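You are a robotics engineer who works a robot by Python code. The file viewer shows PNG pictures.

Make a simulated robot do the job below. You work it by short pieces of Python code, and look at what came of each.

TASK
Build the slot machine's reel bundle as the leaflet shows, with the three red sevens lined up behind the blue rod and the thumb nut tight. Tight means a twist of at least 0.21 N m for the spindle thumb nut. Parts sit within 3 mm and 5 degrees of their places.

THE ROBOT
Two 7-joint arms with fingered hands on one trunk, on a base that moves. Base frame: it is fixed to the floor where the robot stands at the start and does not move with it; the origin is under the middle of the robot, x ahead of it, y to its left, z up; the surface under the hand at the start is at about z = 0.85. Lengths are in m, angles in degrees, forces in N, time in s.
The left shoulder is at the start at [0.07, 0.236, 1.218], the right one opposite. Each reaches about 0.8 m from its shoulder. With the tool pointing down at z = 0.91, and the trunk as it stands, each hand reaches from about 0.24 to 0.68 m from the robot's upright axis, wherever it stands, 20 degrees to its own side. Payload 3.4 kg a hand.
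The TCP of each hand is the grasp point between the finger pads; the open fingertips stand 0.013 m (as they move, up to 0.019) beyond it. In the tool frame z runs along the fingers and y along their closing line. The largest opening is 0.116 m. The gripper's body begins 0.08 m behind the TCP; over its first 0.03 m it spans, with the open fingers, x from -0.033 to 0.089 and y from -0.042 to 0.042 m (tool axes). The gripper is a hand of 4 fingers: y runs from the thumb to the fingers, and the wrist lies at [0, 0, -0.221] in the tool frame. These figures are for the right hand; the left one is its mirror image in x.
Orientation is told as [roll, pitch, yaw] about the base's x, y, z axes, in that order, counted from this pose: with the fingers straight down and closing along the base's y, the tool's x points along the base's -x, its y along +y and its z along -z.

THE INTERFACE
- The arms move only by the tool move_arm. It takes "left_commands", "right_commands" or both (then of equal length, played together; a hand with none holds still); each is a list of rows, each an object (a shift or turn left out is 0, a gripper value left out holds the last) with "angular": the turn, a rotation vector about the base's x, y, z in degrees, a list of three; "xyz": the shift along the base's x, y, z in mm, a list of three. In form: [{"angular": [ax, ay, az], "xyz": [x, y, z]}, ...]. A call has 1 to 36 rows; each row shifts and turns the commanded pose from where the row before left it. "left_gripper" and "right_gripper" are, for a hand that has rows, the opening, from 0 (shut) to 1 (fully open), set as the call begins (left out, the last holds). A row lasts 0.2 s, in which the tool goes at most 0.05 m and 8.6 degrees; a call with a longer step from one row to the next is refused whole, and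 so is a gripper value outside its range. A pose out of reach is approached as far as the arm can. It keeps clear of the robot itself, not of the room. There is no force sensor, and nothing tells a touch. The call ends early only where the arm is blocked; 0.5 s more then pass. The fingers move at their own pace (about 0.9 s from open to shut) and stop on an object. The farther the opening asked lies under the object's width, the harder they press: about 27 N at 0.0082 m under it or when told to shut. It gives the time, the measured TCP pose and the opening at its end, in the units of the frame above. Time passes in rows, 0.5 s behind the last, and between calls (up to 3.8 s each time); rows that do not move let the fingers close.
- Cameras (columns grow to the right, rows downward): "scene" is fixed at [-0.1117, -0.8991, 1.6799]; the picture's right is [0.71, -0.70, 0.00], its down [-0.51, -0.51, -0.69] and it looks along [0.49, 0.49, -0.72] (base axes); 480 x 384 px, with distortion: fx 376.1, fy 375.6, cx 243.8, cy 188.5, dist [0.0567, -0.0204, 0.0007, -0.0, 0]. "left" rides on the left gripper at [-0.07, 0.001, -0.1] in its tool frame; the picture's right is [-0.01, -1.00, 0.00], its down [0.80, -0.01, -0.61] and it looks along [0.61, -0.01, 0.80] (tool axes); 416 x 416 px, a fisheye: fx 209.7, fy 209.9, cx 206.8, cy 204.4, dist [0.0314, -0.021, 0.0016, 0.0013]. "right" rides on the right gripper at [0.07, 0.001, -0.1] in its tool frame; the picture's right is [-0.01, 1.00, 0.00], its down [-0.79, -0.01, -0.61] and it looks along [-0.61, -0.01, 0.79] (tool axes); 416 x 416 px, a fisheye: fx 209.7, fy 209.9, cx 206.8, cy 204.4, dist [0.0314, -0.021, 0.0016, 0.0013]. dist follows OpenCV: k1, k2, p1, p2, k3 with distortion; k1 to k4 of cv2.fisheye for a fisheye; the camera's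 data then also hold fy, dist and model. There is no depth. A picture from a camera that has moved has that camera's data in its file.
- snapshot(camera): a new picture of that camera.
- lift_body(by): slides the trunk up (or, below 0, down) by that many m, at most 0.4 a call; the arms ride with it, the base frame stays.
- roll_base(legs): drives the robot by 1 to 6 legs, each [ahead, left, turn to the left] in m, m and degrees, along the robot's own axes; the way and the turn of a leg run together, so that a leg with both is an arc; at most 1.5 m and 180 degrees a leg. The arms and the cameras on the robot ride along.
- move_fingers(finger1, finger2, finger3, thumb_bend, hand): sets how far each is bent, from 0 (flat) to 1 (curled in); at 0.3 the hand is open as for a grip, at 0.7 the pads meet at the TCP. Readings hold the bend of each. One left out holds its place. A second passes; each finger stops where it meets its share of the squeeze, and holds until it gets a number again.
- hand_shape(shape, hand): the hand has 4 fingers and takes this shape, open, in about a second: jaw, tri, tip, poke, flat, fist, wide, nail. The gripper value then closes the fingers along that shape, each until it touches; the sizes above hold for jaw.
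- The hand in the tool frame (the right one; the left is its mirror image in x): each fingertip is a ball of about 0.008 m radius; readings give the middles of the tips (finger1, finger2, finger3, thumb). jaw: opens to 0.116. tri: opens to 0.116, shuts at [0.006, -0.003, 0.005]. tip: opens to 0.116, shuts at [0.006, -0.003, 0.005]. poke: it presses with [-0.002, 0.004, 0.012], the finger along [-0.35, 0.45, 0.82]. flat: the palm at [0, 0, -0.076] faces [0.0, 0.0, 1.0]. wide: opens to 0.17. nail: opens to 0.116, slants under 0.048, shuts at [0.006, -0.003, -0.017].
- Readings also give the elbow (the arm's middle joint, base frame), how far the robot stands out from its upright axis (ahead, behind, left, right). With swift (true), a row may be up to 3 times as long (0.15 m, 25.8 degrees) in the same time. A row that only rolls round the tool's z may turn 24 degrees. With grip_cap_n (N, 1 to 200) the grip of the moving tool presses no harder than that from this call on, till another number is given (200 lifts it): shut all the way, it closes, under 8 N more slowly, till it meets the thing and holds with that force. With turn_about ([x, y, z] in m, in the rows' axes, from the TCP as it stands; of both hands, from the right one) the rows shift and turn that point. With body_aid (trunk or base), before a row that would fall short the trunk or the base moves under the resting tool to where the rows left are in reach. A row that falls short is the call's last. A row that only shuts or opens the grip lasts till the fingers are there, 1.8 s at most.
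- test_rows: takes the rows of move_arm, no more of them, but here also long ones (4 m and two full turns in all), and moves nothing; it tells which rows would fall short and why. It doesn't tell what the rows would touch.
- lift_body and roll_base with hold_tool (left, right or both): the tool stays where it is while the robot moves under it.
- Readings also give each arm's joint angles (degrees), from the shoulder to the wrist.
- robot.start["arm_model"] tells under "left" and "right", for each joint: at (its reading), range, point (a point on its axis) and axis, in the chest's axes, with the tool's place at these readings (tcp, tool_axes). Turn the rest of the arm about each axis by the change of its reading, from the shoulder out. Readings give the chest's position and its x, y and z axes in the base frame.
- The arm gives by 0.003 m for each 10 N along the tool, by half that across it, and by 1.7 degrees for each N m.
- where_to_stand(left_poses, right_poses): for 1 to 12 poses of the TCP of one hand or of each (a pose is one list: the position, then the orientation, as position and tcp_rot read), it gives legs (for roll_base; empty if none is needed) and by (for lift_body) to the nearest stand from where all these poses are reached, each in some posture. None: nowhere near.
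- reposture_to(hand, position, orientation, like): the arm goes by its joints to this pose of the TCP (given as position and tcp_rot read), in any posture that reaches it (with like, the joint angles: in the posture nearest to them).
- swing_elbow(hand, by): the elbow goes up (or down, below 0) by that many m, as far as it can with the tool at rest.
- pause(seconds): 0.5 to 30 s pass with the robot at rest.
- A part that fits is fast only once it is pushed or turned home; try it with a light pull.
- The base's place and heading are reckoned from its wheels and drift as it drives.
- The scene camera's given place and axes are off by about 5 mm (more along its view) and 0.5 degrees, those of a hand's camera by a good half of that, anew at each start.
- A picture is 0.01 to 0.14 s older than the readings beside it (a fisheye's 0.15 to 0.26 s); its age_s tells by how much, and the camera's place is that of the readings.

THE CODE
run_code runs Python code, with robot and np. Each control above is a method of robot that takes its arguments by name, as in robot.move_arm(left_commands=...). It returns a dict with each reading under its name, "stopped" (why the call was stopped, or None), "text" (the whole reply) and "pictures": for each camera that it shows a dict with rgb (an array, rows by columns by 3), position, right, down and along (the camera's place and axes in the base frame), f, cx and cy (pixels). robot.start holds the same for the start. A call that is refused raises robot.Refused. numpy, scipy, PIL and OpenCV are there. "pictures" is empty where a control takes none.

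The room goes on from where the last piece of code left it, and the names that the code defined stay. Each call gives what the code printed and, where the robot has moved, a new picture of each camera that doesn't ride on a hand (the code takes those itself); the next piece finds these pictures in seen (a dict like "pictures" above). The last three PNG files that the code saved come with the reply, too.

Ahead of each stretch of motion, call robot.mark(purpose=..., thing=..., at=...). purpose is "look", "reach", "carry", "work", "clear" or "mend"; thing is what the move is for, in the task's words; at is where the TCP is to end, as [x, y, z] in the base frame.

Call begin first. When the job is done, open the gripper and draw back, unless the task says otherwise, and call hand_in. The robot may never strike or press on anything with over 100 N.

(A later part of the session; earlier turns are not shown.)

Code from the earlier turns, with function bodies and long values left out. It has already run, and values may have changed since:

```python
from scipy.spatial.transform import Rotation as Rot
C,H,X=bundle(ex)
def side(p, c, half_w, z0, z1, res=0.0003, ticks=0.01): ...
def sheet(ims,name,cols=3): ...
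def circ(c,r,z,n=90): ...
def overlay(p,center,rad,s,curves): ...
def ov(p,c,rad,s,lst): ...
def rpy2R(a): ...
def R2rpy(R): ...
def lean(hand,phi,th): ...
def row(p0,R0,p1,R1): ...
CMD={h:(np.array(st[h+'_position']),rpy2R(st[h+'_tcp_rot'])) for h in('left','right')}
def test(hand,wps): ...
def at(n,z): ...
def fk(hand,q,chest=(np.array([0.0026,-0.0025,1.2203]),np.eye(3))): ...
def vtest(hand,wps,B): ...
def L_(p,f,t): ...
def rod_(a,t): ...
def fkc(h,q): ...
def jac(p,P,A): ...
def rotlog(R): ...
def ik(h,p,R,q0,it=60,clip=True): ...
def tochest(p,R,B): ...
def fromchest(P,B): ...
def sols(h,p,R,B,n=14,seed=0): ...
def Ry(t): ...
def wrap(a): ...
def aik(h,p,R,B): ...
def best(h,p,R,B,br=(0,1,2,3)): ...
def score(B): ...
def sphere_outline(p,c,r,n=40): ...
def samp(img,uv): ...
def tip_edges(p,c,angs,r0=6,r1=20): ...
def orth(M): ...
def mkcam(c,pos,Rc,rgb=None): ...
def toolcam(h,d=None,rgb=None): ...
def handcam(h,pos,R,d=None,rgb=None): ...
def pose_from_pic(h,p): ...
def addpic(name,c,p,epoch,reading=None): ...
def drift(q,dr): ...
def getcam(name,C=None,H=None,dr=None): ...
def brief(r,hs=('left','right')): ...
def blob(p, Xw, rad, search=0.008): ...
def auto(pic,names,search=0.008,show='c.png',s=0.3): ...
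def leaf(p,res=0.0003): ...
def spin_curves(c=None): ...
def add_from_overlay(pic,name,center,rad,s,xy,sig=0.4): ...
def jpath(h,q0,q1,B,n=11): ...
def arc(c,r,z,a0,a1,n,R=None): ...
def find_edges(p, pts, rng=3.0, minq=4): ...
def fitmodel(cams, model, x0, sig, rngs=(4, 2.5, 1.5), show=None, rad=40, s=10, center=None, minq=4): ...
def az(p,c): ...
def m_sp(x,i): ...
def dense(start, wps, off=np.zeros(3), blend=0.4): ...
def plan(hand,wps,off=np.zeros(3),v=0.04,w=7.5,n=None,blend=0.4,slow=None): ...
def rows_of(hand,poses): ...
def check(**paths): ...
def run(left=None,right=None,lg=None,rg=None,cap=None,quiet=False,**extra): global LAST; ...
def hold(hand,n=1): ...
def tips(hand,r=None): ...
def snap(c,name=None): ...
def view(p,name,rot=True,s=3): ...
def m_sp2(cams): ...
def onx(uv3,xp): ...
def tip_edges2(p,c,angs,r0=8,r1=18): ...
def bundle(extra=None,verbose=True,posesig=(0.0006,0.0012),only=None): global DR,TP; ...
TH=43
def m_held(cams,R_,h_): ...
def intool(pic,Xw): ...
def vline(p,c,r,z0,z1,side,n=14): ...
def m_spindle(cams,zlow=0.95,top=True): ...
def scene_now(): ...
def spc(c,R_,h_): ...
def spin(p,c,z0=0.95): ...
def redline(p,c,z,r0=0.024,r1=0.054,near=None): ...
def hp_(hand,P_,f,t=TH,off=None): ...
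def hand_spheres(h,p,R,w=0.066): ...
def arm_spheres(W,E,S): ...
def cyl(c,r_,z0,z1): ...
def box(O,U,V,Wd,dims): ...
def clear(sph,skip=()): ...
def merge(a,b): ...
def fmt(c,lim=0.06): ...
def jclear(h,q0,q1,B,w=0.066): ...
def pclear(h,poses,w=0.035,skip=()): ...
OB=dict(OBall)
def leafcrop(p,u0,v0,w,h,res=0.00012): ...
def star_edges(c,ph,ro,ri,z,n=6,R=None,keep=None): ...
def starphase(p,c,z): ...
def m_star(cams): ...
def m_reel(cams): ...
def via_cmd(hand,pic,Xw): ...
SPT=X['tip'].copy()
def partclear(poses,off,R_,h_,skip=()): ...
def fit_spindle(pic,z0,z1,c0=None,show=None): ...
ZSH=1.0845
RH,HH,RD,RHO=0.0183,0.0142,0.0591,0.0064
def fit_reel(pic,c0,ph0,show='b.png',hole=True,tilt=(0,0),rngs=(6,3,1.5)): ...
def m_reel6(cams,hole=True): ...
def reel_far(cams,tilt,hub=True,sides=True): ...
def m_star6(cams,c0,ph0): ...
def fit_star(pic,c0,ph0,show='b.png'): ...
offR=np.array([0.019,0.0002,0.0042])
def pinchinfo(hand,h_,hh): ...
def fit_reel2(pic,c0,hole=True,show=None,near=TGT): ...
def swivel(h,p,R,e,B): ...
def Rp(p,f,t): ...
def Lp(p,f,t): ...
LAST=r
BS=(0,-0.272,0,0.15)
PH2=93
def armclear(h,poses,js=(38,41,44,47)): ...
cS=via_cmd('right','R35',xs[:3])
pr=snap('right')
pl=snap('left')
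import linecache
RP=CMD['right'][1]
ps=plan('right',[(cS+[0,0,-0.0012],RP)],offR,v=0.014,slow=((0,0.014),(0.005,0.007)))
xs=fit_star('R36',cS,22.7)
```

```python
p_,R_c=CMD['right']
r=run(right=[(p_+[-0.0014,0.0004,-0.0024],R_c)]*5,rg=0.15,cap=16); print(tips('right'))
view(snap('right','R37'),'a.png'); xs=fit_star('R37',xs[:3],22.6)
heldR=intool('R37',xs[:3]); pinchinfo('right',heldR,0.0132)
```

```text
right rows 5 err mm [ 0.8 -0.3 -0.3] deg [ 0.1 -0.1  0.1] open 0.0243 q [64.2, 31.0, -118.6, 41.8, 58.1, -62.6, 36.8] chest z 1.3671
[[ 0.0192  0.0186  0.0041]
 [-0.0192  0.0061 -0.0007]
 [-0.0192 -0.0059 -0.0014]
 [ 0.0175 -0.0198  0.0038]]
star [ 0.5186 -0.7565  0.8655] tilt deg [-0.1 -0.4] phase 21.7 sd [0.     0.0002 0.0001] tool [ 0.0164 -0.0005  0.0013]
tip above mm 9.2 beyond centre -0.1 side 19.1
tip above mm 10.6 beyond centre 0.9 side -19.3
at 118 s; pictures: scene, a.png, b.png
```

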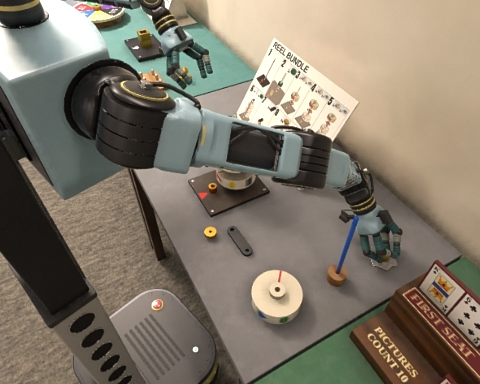

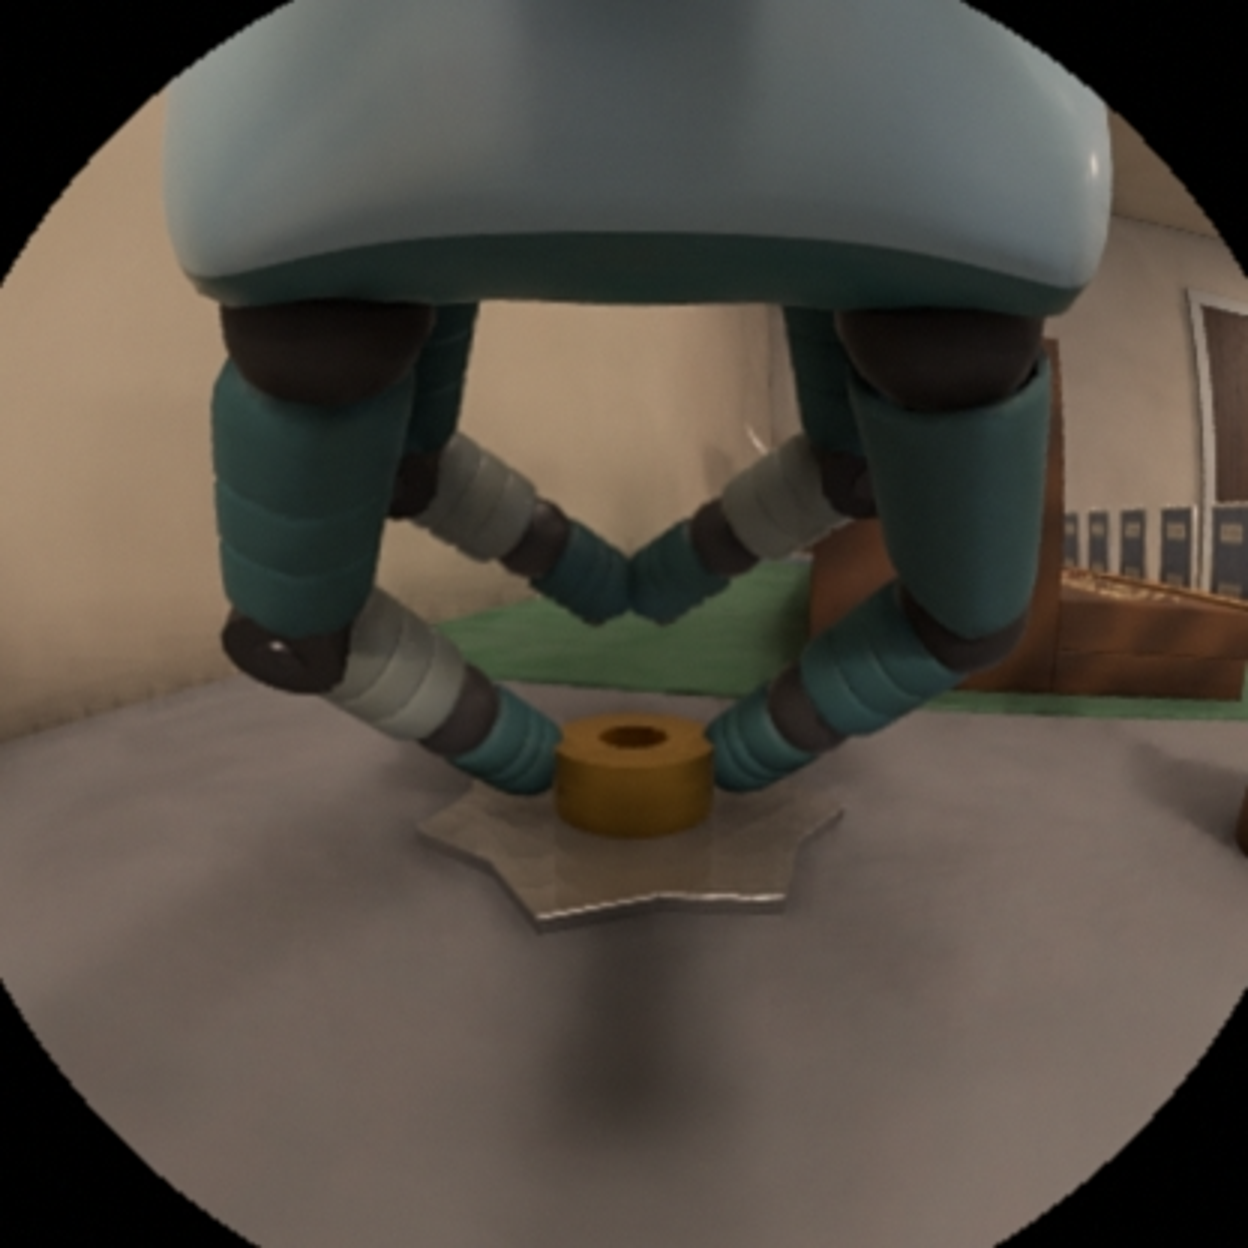

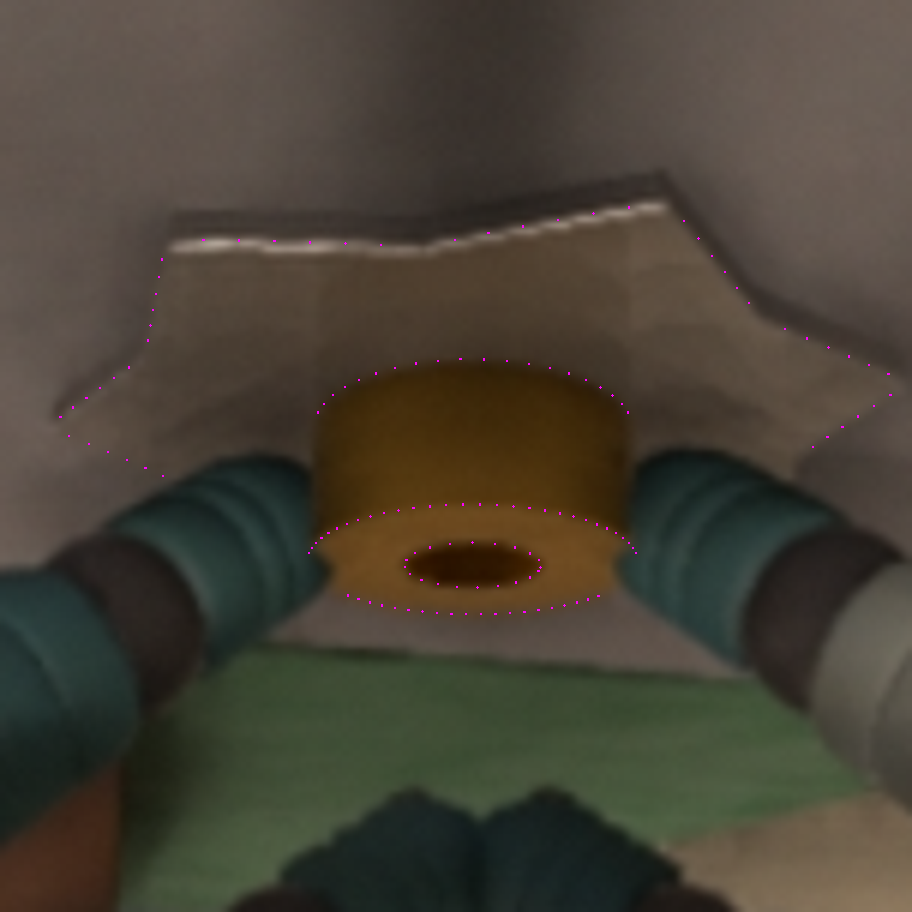

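```python
PH=PH2+(48.9+51.43-xs[5]); RS=lean('right',PH,TH); print(PH)
c0=CMD['right'][0]+CMD['right'][1]@heldR
aim=np.array([0.4297,-0.3105])
ps=plan('right',[(c0+[0,0.005,0.045],RP),([0.51,-0.66,1.0],lean('right',103,TH)),([0.46,-0.46,1.165],lean('right',150,TH)),([aim[0],aim[1],1.111+0.016+0.013],RS)],heldR,v=0.045,slow=((0.008,0.008),(0.0,0.010)))
print(pclear('right',ps,0.02)); print(partclear(ps,heldR,0.04,0.016)); armclear('right',ps[::2])
down=[([aim[0],aim[1],z]-RS@heldR,RS) for z in np.linspace(1.1,1.02,4)]
t=check(right=ps+down); print(len(ps),t)
print(swivel('right',*CMD['right'],LAST['right_elbow'],BS))
```

```text
171.60208713852043
table 8 (tip), spindle 18 (tip), holder 50 (finger)
table 4 (part), spindle 11 (part)
 swivel 38 rod 59 (forearm)
 swivel 41 rod 51 (forearm)
 swivel 44 rod 45 (forearm)
 swivel 47 rod 42 (forearm)
19 every row is in reach
(np.int64(40), np.float64(0.004124860368128731))
at 118 s; pictures: scene
```

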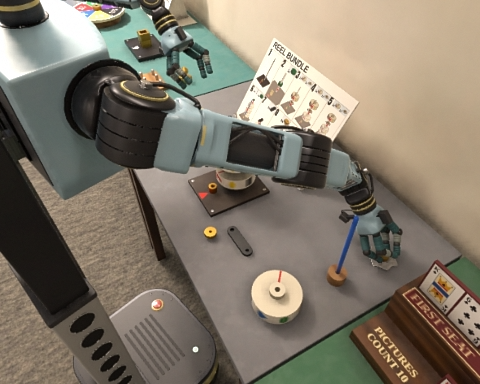

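```python
robot.mark(purpose='carry',thing='third star wheel',at=[float(v) for v in down[-1][0]])
r=run(right=ps); print(tips('right'))
view(snap('right','R38'),'a.png'); snap('left','L38')
xs=fit_star('R38',CMD['right'][0]+CMD['right'][1]@heldR,-2.5,'b.png'); sx,t=fit_spindle('R38',1.02,1.078)
print('lateral star-spindle mm',(xs[:2]-sx[:2])@t*1000,t)
side(getcam('L38'),SPT,0.06,1.06,1.18,0.00012).save('c.png')
```

```text
right rows 19 err mm [-0.4  1.8  0.4] deg [ 0.   0.1 -0. ] open 0.0214 q [102.1, 19.7, -109.8, 126.1, 51.2, -90.3, 29.3] chest z 1.3704
[[ 0.019   0.0196  0.0041]
 [-0.018   0.0062  0.0004]
 [-0.0193 -0.0068 -0.0003]
 [ 0.0191 -0.019   0.0044]]
star [ 0.4313 -0.3089  1.1386] tilt deg [-0.6  1.6] phase -7.1 sd [0.0002 0.0001 0.0001] tool [0.0162 0.0009 0.0036]
R38 spindle [ 0.4295 -0.3103  0.006 ] az 170
lateral star-spindle mm -1.6862667058845582 [-0.1692 -0.9856]
at 122 s; pictures: scene, a.png, b.png, c.png
```

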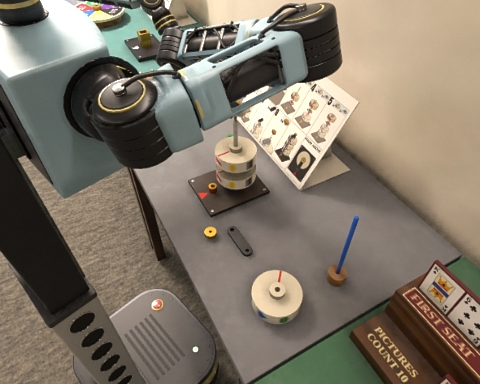

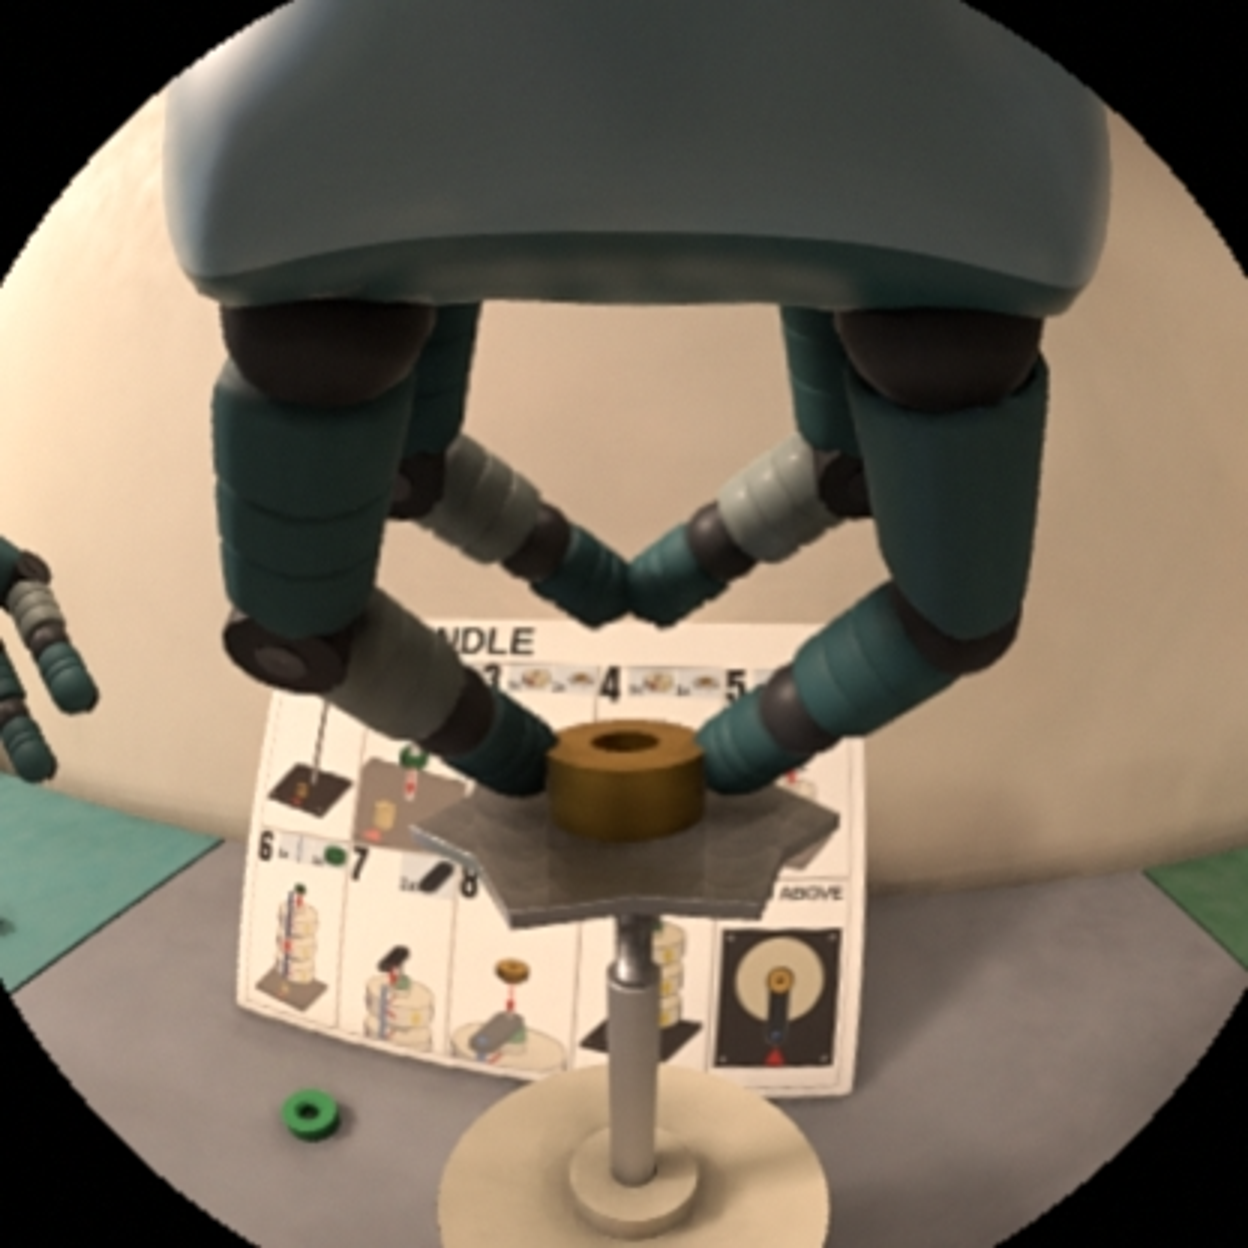

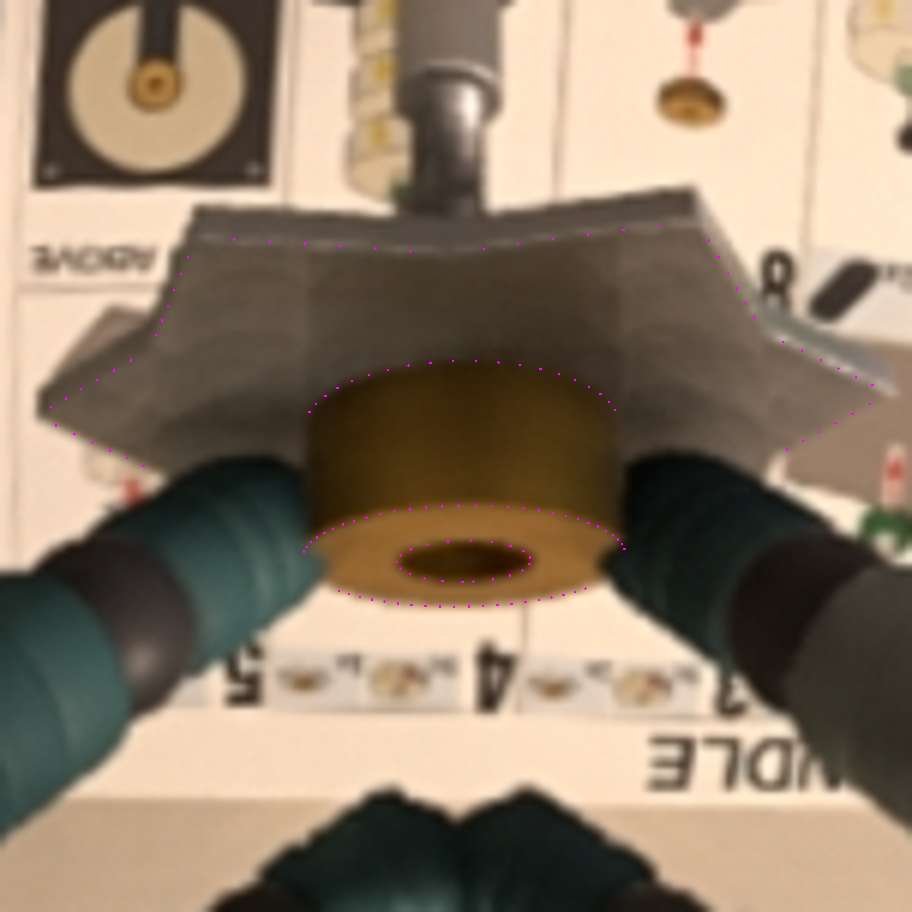

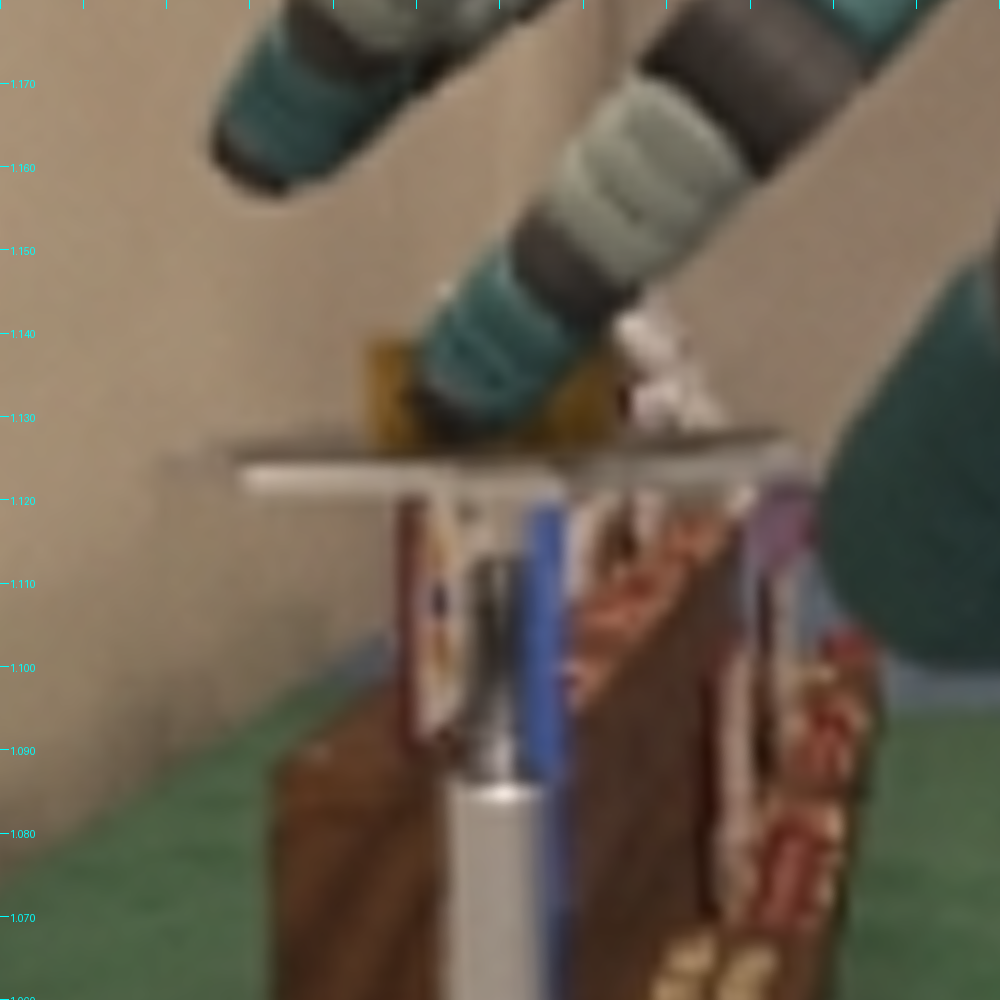

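```python
cur=CMD['right'][0]+CMD['right'][1]@heldR
aim=cur[:2]+[0.0,-0.0016]
RS=Rot.from_euler('z',3.5,degrees=True).as_matrix()@Rot.from_rotvec([0.5,-1.5,0],degrees=True).as_matrix()@CMD['right'][1]
ps=plan('right',[([aim[0],aim[1],1.13],RS,0.1),([aim[0],aim[1],ZSH+0.016-0.007],RS)],heldR,v=0.012,w=2.5,slow=((0,0.01),(0.01,0.005)))
down=[([aim[0],aim[1],z]-RS@heldR,RS) for z in np.linspace(1.08,1.02,4)]
t=check(right=ps+down); print(t)
if 'every row' in t:
    r=run(right=ps); snap('right','R39'); snap('left','L39')
    xs=fit_star('R39',CMD['right'][0]+CMD['right'][1]@heldR,-2.5,None); sx,t=fit_spindle('R39',1.015,1.06); lat=(xs[:2]-sx[:2])@t; print('lateral',lat*1000)
    side(getcam('L39'),SPT,0.06,1.02,1.14,0.00012).save('c.png')
    if np.linalg.norm(intool('R39',xs[:3])-heldR)<0.003 and abs(xs[3])+abs(xs[4])<0.06 and LAST['right_position'][2]-CMD['right'][0][2]<0.003:
        aim=aim-t*lat*0.7
        ps=plan('right',[([aim[0],aim[1],1.075],RS,0.1),([aim[0],aim[1],1.0218],RS)],heldR,v=0.02,slow=((0.01,0.008),(0.006,0.005)))
        r=run(right=ps); print(tips('right'))
        snap('right','R40'); xs=fit_star('R40',CMD['right'][0]+CMD['right'][1]@heldR,-2.5,None)
        snap('left','L40'); side(getcam('L40'),SPT,0.07,0.96,1.10,0.00014).save('b.png')
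    view(snap('right'),'a.png')
```

```text
every row is in reach
right rows 8 err mm [-1.6  0.7  0.4] deg [0.1 0.2 0.3] open 0.0213 q [98.3, 19.7, -117.3, 126.3, 40.4, -85.7, 32.1] chest z 1.3685
star [ 0.431  -0.3108  1.0918] tilt deg [1.1 3. ] phase -3.8 sd [0.0002 0.0001 0.0001] tool [0.0161 0.0008 0.0037]
R39 spindle [ 0.4295 -0.3099  0.006 ] az 175
lateral 0.7242280255880247
at 125 s; pictures: scene, c.png, a.png
```

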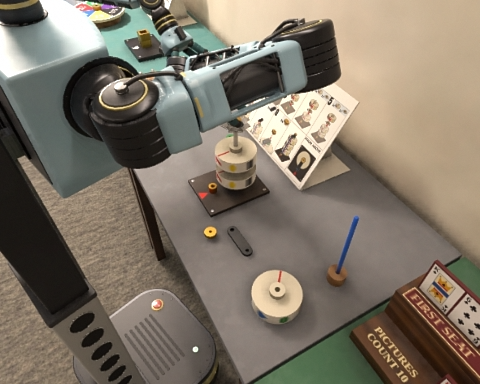

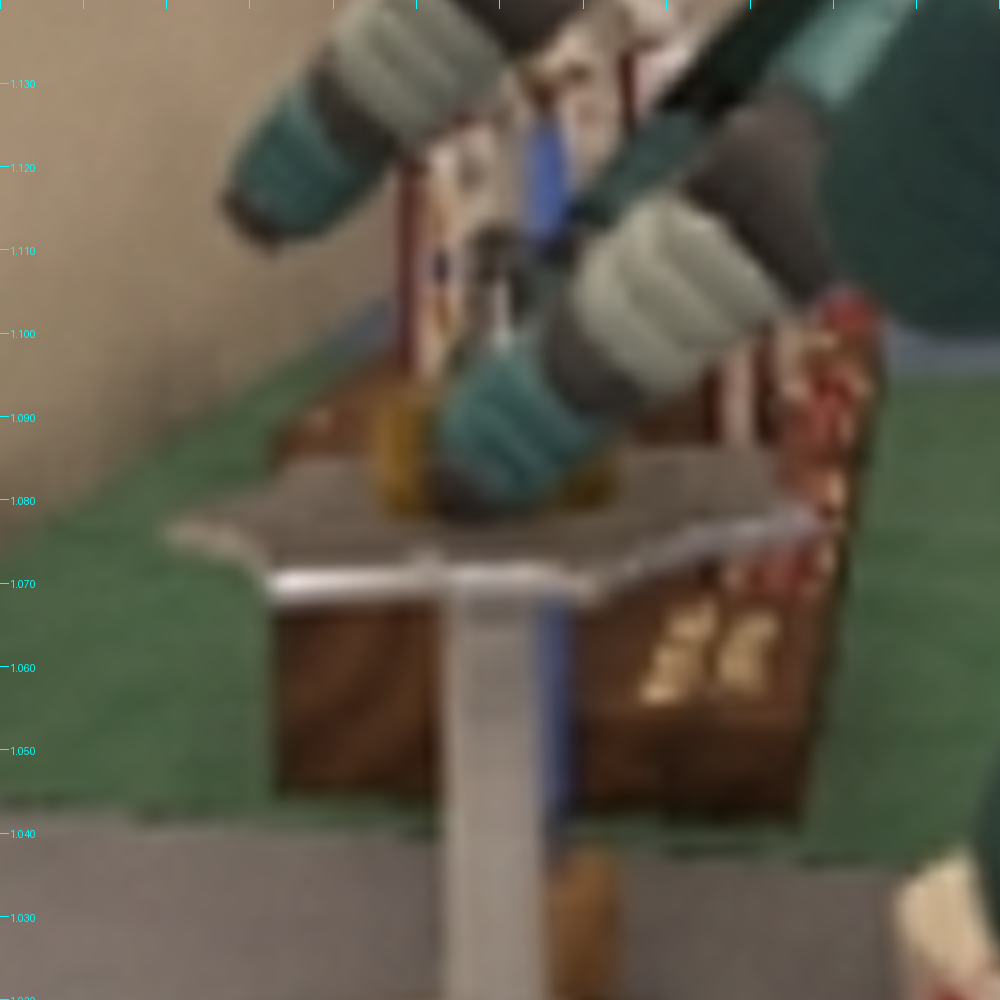

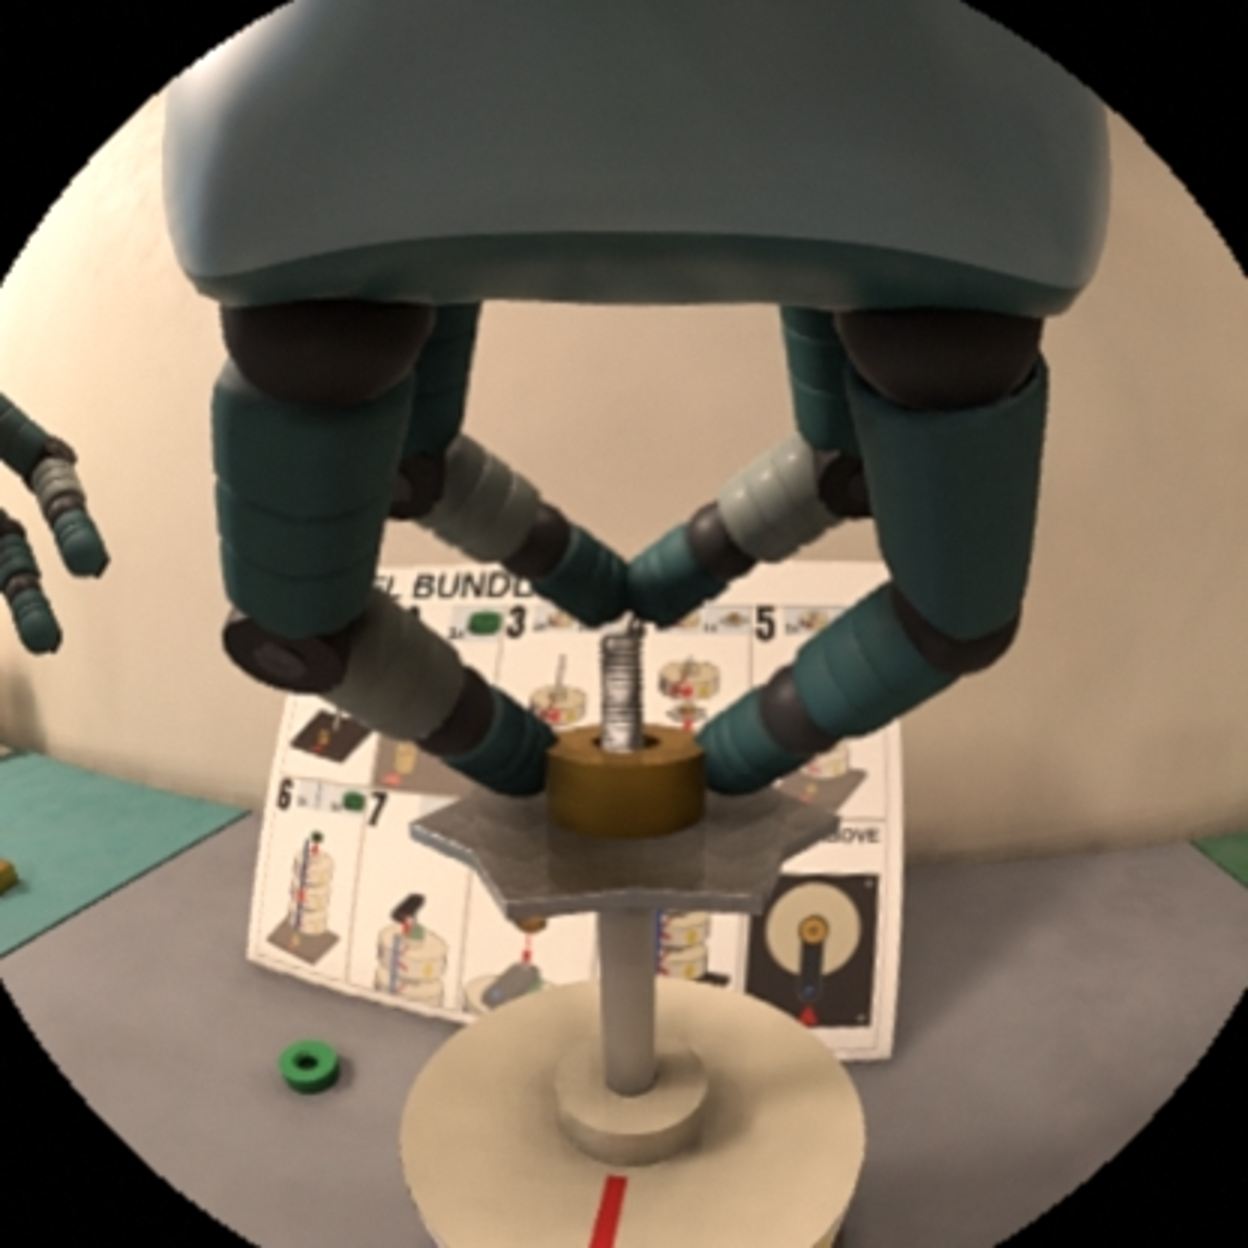

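```python
aim=aim+[0,0.0005]
RS=Rot.from_euler('z',1.0,degrees=True).as_matrix()@CMD['right'][1]
ps=plan('right',[([aim[0],aim[1],1.075],RS,0.1),([aim[0],aim[1],1.0228],RS)],heldR,v=0.02,slow=((0.01,0.008),(0.006,0.005)))
r=run(right=ps); print(tips('right'))
snap('right','R40'); xs=fit_star('R40',CMD['right'][0]+CMD['right'][1]@heldR,-2.5,None)
snap('left','L40'); side(getcam('L40'),SPT,0.07,0.96,1.10,0.00014).save('b.png')
view(snap('right'),'a.png')
```

```text
right rows 8 err mm [-0.9  0.   0.2] deg [-0.1  0.2 -0.1] open 0.0215 q [91.1, 15.9, -124.3, 119.6, 31.4, -82.0, 36.1] chest z 1.3642
[[ 0.019   0.0196  0.0041]
 [-0.018   0.0062  0.0004]
 [-0.0193 -0.0068 -0.0003]
 [ 0.0191 -0.019   0.0044]]
star [ 0.4298 -0.3106  1.0217] tilt deg [0.7 0.8] phase -2.0 sd [0.0002 0.0001 0.0001] tool [0.0168 0.0007 0.0024]
at 127 s; pictures: scene, b.png, a.png
```

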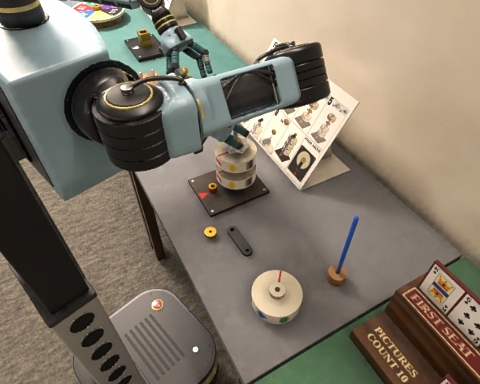

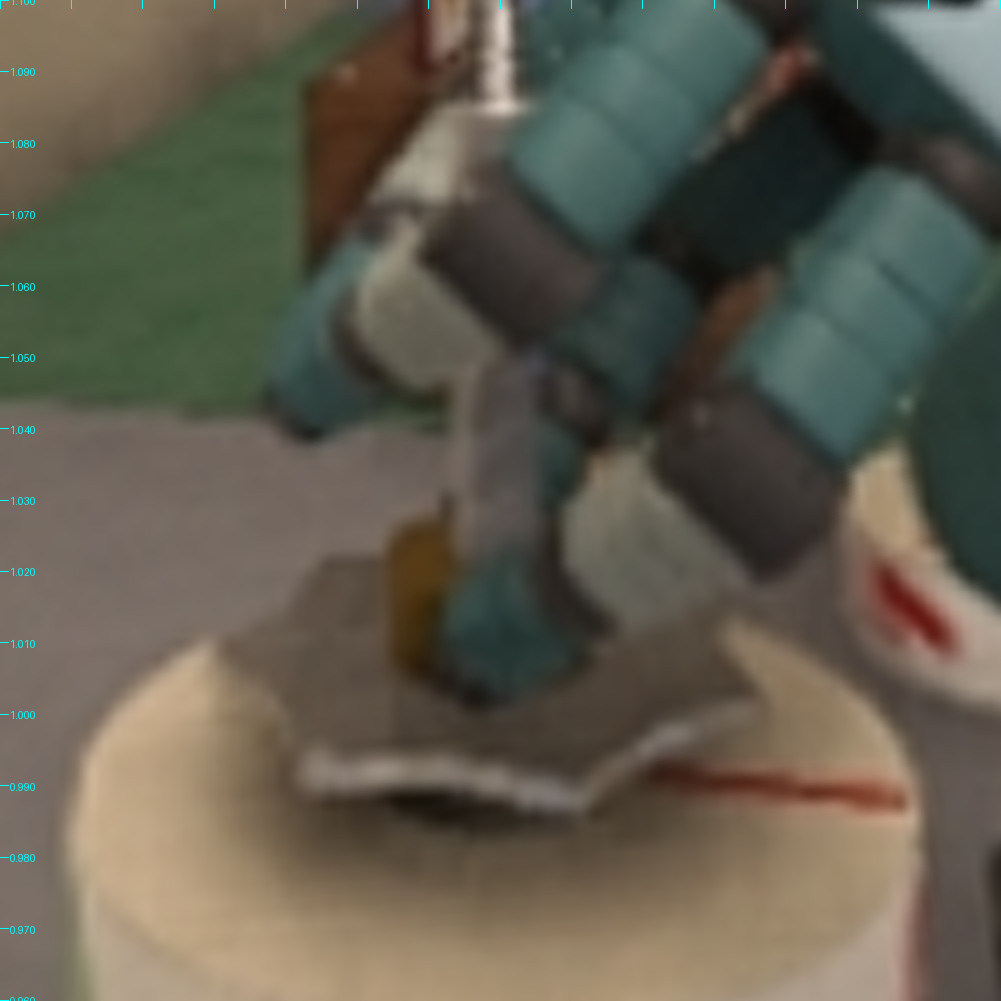

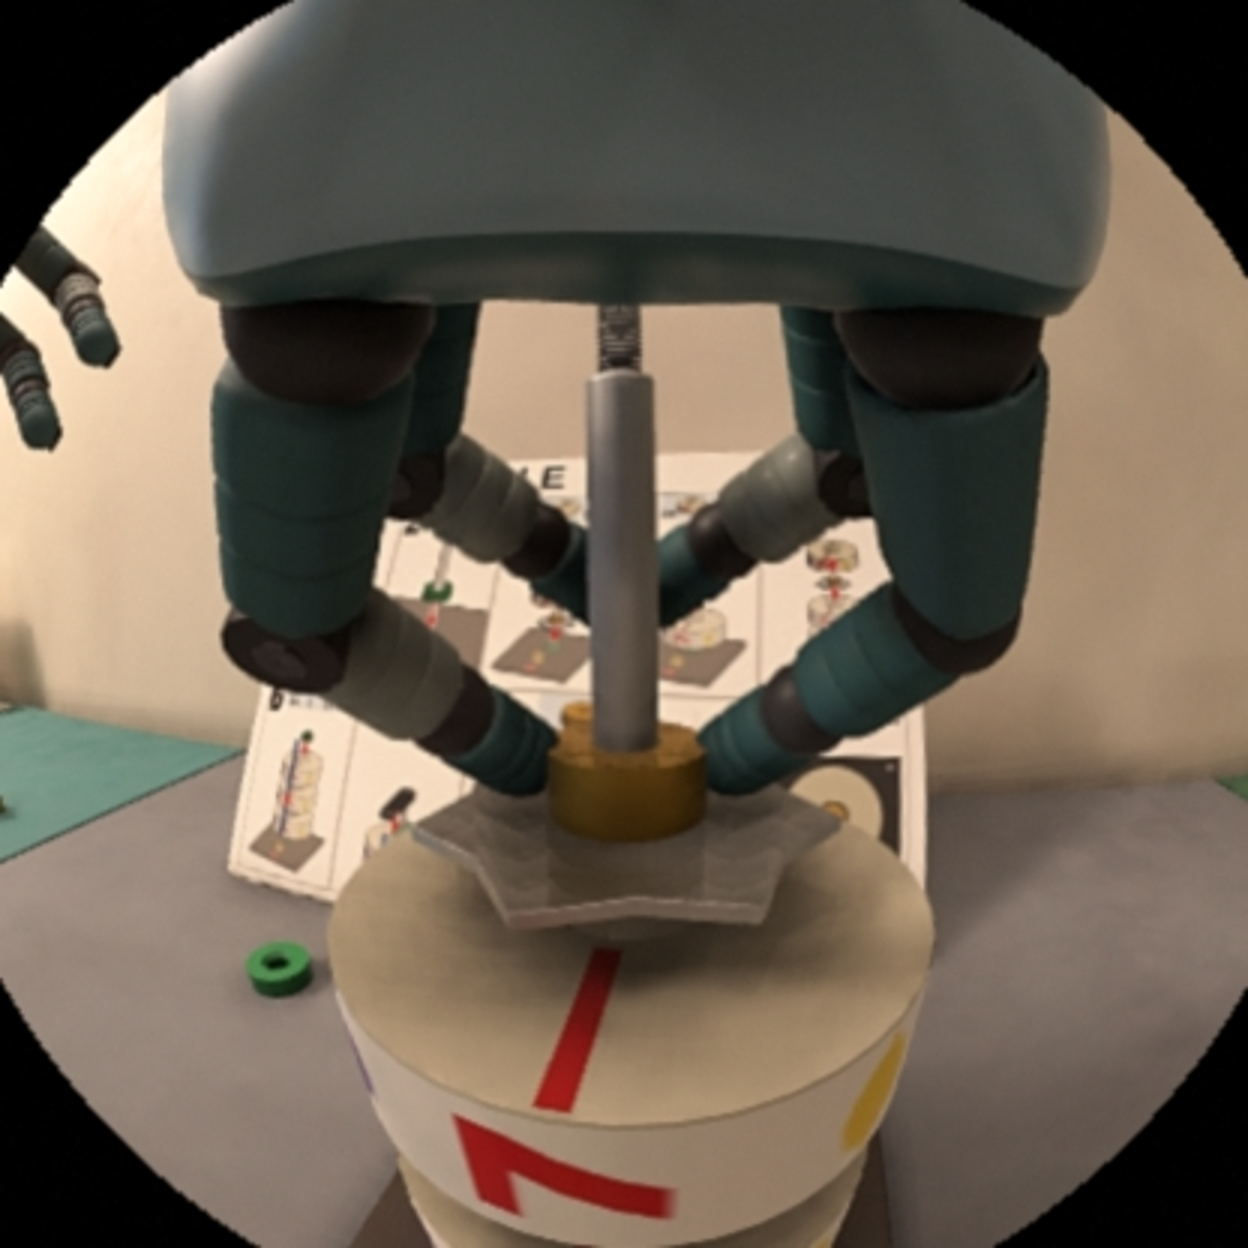

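```python
print('reel2 line',redline(getcam('R40'),[0.4297,-0.3105],0.9910,0.030,0.055,near=165))
am=robot.start['arm_model']['right']
print([ (j['range']) for j in am['joints']] if 'joints' in am else am)
OB['stack']=cyl(SPT,0.059,0.86,0.9910); OB['star']=cyl(SPT,0.0404,1.005,1.009)
for f0 in range(0,360,20):
    a=best('right',*Rp(at('reelA',0.90),f0,0),BS,(0,)); b=best('right',*Rp(at('tip',1.175),f0+132,0),BS,(0,)); c=best('right',*Rp(at('tip',1.07),f0+132,0),BS,(0,))
    print(f0,int(a[0]),np.round(a[1]),int(b[0]),np.round(b[1]),int(c[0]))
```

```text
reel2 line (np.float64(165.88537392557006), np.float64(165.63484240495907))
{'at': [2.42, 112.64, 20.64, 104.03, 118.48, -105.06, -68.48], 'range': [[-66.0, 170.0], [-23.0, 147.0], [-147.0, 147.0], [2.0, 144.0], [-164.0, 164.0], [-115.0, 115.0], [-172.0, 172.0]], 'point': [[0.0671, -0.1673, 0.0005], [0.0671, -0.2342, 0.0006], [0.0657, -0.3098, 0.0323], [0.0888, -0.4825, 0.1167], [0.1819, -0.4727, 0.1554], [0.367, -0.3992, 0.2095], [0.3672, -0.3994, 0.1545]], 'axis': [[0.0, -1.0, 0.0016], [-0.999, -0.0001, -0.0446], [-0.0172, -0.9223, 0.386], [-0.3907, 0.3616, 0.8465], [0.8971, 0.3558, 0.2621], [0.3678, -0.9299, 0.0036], [0.0035, -0.0025, -1.0]], 'slides': [False, False, False, False, False, False, False], 'tcp': [0.3678, -0.3998, -0.0119], 'tool_axes': [[-1.0, -0.001, -0.0035], [-0.001, 1.0, -0.0025], [0.0035, -0.0025, -1.0]]}
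0 21 [-43.  34.  15. 122.  35. -82.  97.] 36 [ 113.   22. -111.  101.  109.  -75.   31.] 39
20 21 [-43.  34.  15. 122.  35. -82.  77.] 36 [ 113.   22. -111.  101.  109.  -75.   11.] 39
40 21 [-43.  34.  15. 122.  35. -82.  57.] 36 [ 113.   22. -111.  101.  109.  -75.   -9.] 39
60 21 [-43.  34.  15. 122.  35. -82.  37.] 36 [ 113.   22. -111.  101.  109.  -75.  -29.] 39
80 21 [-43.  34.  15. 122.  35. -82.  17.] 36 [ 113.   22. -111.  101.  109.  -75.  -49.] 39
100 21 [-43.  34.  15. 122.  35. -82.  -3.] 36 [ 113.   22. -111.  101.  109.  -75.  -69.] 39
120 21 [-43.  34.  15. 122.  35. -82. -23.] 36 [ 113.   22. -111.  101.  109.  -75.  -89.] 39
140 21 [-43.  34.  15. 122.  35. -82. -43.] 36 [ 113.   22. -111.  101.  109.  -75. -109.] 39
160 21 [-43.  34.  15. 122.  35. -82. -63.] 36 [ 113.   22. -111.  101.  109.  -75. -129.] 39
180 21 [-43.  34.  15. 122.  35. -82. -83.] 25 [  98.   25.  -94.  101.   97.  -88. -146.] 26
200 21 [ -43.   34.   15.  122.   35.  -82. -103.] 6 [  87.   25.  -82.  101.   89.  -97. -166.] 6
220 21 [ -43.   34.   15.  122.   35.  -82. -123.] 12 [ 134.    9. -134.  101.  135.  -56.  158.] 7
240 21 [ -43.   34.   15.  122.   35.  -82. -143.] 24 [ 122.   18. -121.  101.  119.  -67.  147.] 19
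260 18 [ -48.   50.   11.  122.   42.  -72. -151.] 36 [ 113.   22. -111.  101.  109.  -75.  131.] 37
280 20 [-31.   3.  26. 122.  16. -95. 150.] 36 [ 113.   22. -111.  101.  109.  -75.  111.] 39
300 21 [-39.  23.  18. 122.  29. -87. 148.] 36 [ 113.   22. -111.  101.  109.  -75.   91.] 39
320 21 [-43.  34.  15. 122.  35. -82. 137.] 36 [ 113.   22. -111.  101.  109.  -75.   71.] 39
340 21 [-43.  34.  15. 122.  35. -82. 117.] 36 [ 113.   22. -111.  101.  109.  -75.   51.] 39
at 127 s; pictures: none, as the robot has not moved
```

```python
PHA=62
zt_=CMD['right'][1][:,2]; c0=CMD['right'][0]
ps=plan('right',[(c0-zt_*0.075,CMD['right'][1],0.25),Rp([0.335,-0.42,1.06],140,22),Rp([0.26,-0.60,0.99],85,3),Rp(at('reelA',0.935),PHA,0)],v=0.045,w=8,slow=((0.01,0.015),(0,0.02)))
more=[Rp(at('reelA',0.90),PHA,0),Rp(at('reelA',0.95),PHA,0),Rp([0.32,-0.53,1.05],PHA+40,0),Rp([0.39,-0.44,1.17],PHA+85,0),Rp(at('tip',1.178),PHA+132,0),Rp(at('tip',1.07),PHA+132,0)]
print(len(ps),pclear('right',ps,0.033)); armclear('right',ps[::2]+more); t=check(right=ps+more); print(t)
robot.mark(purpose='clear',thing='third star wheel',at=[float(v) for v in c0-zt_*0.075])
r=run(right=hold('right',3),rg=0.43,cap=200); print(tips('right'))
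view(snap('right','R41'),'a.png'); xs=fit_star('R41',xs[:3],-2.0,None)
```

```text
20 star 6 (tip), spindle 17 (tip), reelA 22 (tip), stack 24 (tip)
 swivel 38 
 swivel 41 
 swivel 44 
 swivel 47 
every row is in reach
right rows 3 err mm [ 0.8  0.2 -1. ] deg [-0.1  0.2  0. ] open 0.0499 q [91.0, 15.8, -124.4, 119.6, 31.3, -82.1, 36.1] chest z 1.3625
[[ 0.0185  0.034   0.004 ]
 [-0.0183  0.033   0.0029]
 [-0.0193 -0.0326  0.0042]
 [ 0.0189 -0.0332  0.0051]]
star [ 0.4295 -0.3101  1.0219] tilt deg [-0.6  0.4] phase -5.3 sd [0.0002 0.0001 0.0001] tool [0.017  0.0011 0.0011]
at 128 s; pictures: scene, a.png
```

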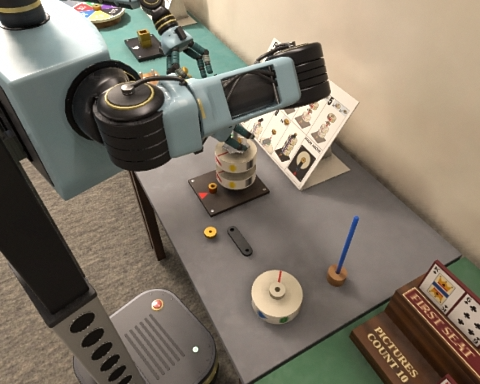

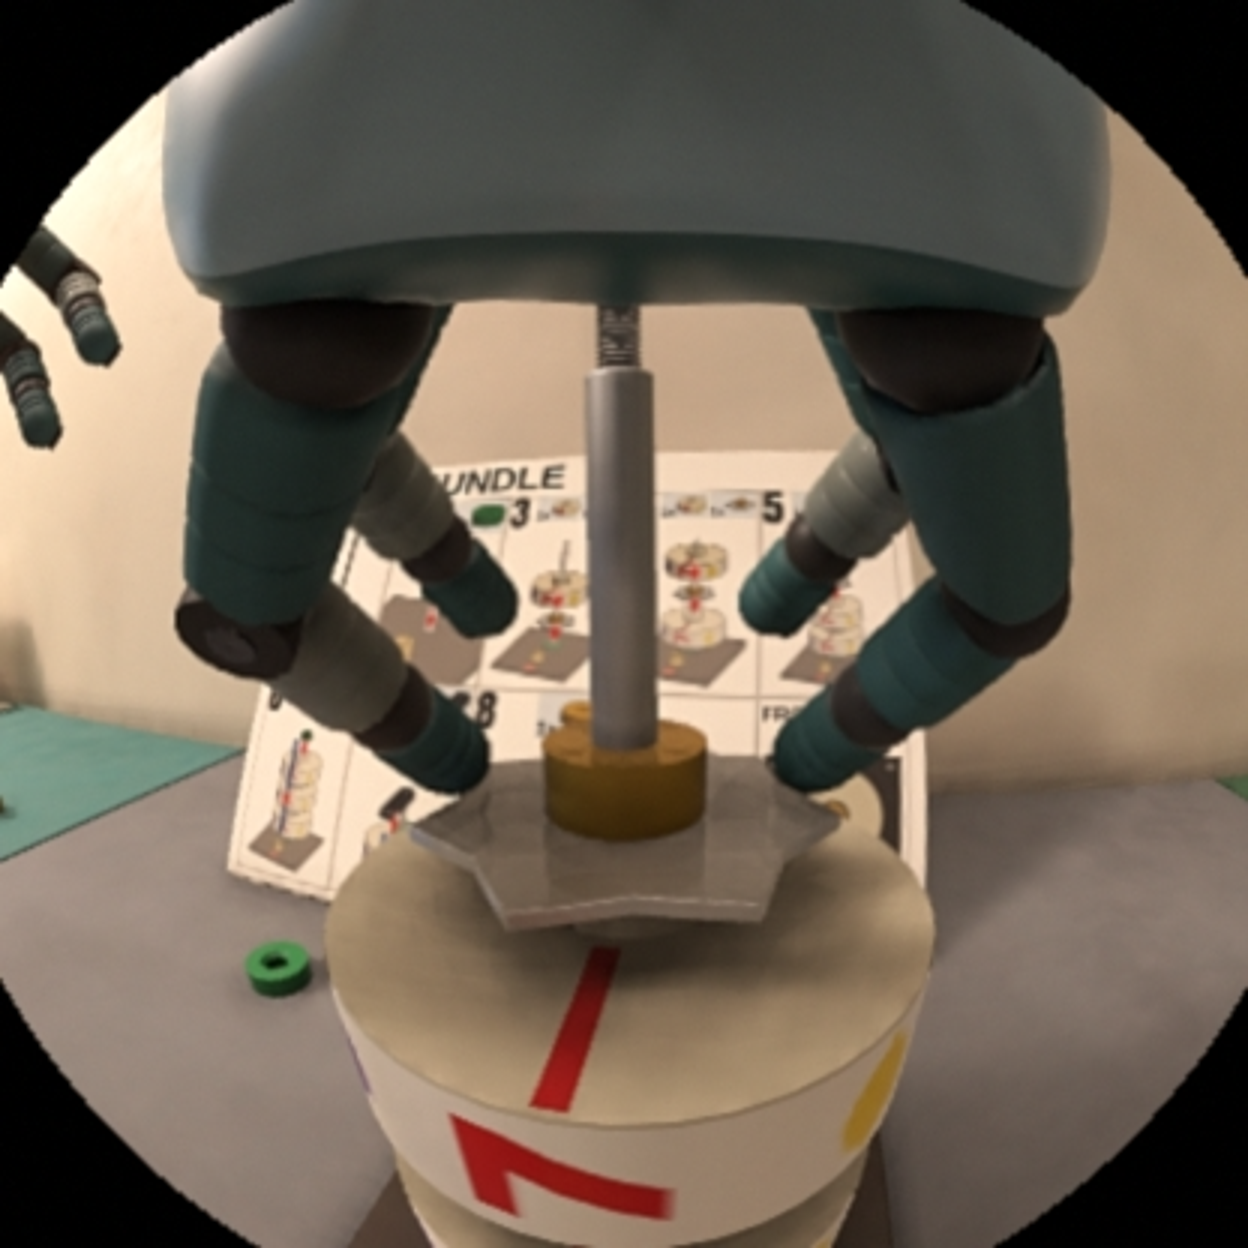

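```python
robot.mark(purpose='reach',thing='third reel',at=[0.2362,-0.6491,0.90])
r=run(right=ps,rg=0.40); print(tips('right'),r['right_elbow'])
view(snap('right','R42'),'a.png'); R42=getcam('R42')
xr,sd,ims2=fitmodel([R42],m_reel([R42]),list(X['reelA'])+[0.0183,0.0143,0.0064,0.0591],[.003,.003,.003,.0002,.0005,.0003,.0002],rngs=(6,4,3,1.5),rad=120,s=4,show='b.png',minq=2); print(xr,sd)
cA=via_cmd('right','R42',xr[:3]); print(cA,X['reelA']); print(redline(R42,xr,xr[2]-HH,0.028,0.053,near=33))
```

```text
right rows 20 err mm [-0.3 -1.   0. ] deg [ 0.2 -0.   0.2] open 0.0463 q [74.1, 99.6, -122.8, 129.1, 56.8, -52.3, 67.7] chest z 1.3621
[[ 0.0187  0.031   0.0056]
 [-0.0191  0.0306  0.0038]
 [-0.0192 -0.0308  0.0039]
 [ 0.0183 -0.0309  0.0048]] [0.0404, -0.7813, 1.3509]
[ 0.2383 -0.6474  0.8988  0.0184  0.014   0.0063  0.0591] [0.0001 0.0002 0.0005 0.0001 0.0002 0.0001 0.0002]
[ 0.2383 -0.6473  0.8996] [ 0.2362 -0.6491  0.8986]
(np.float64(32.64142115171642), np.float64(32.67890514429974))
at 134 s; pictures: scene, a.png, b.png
```

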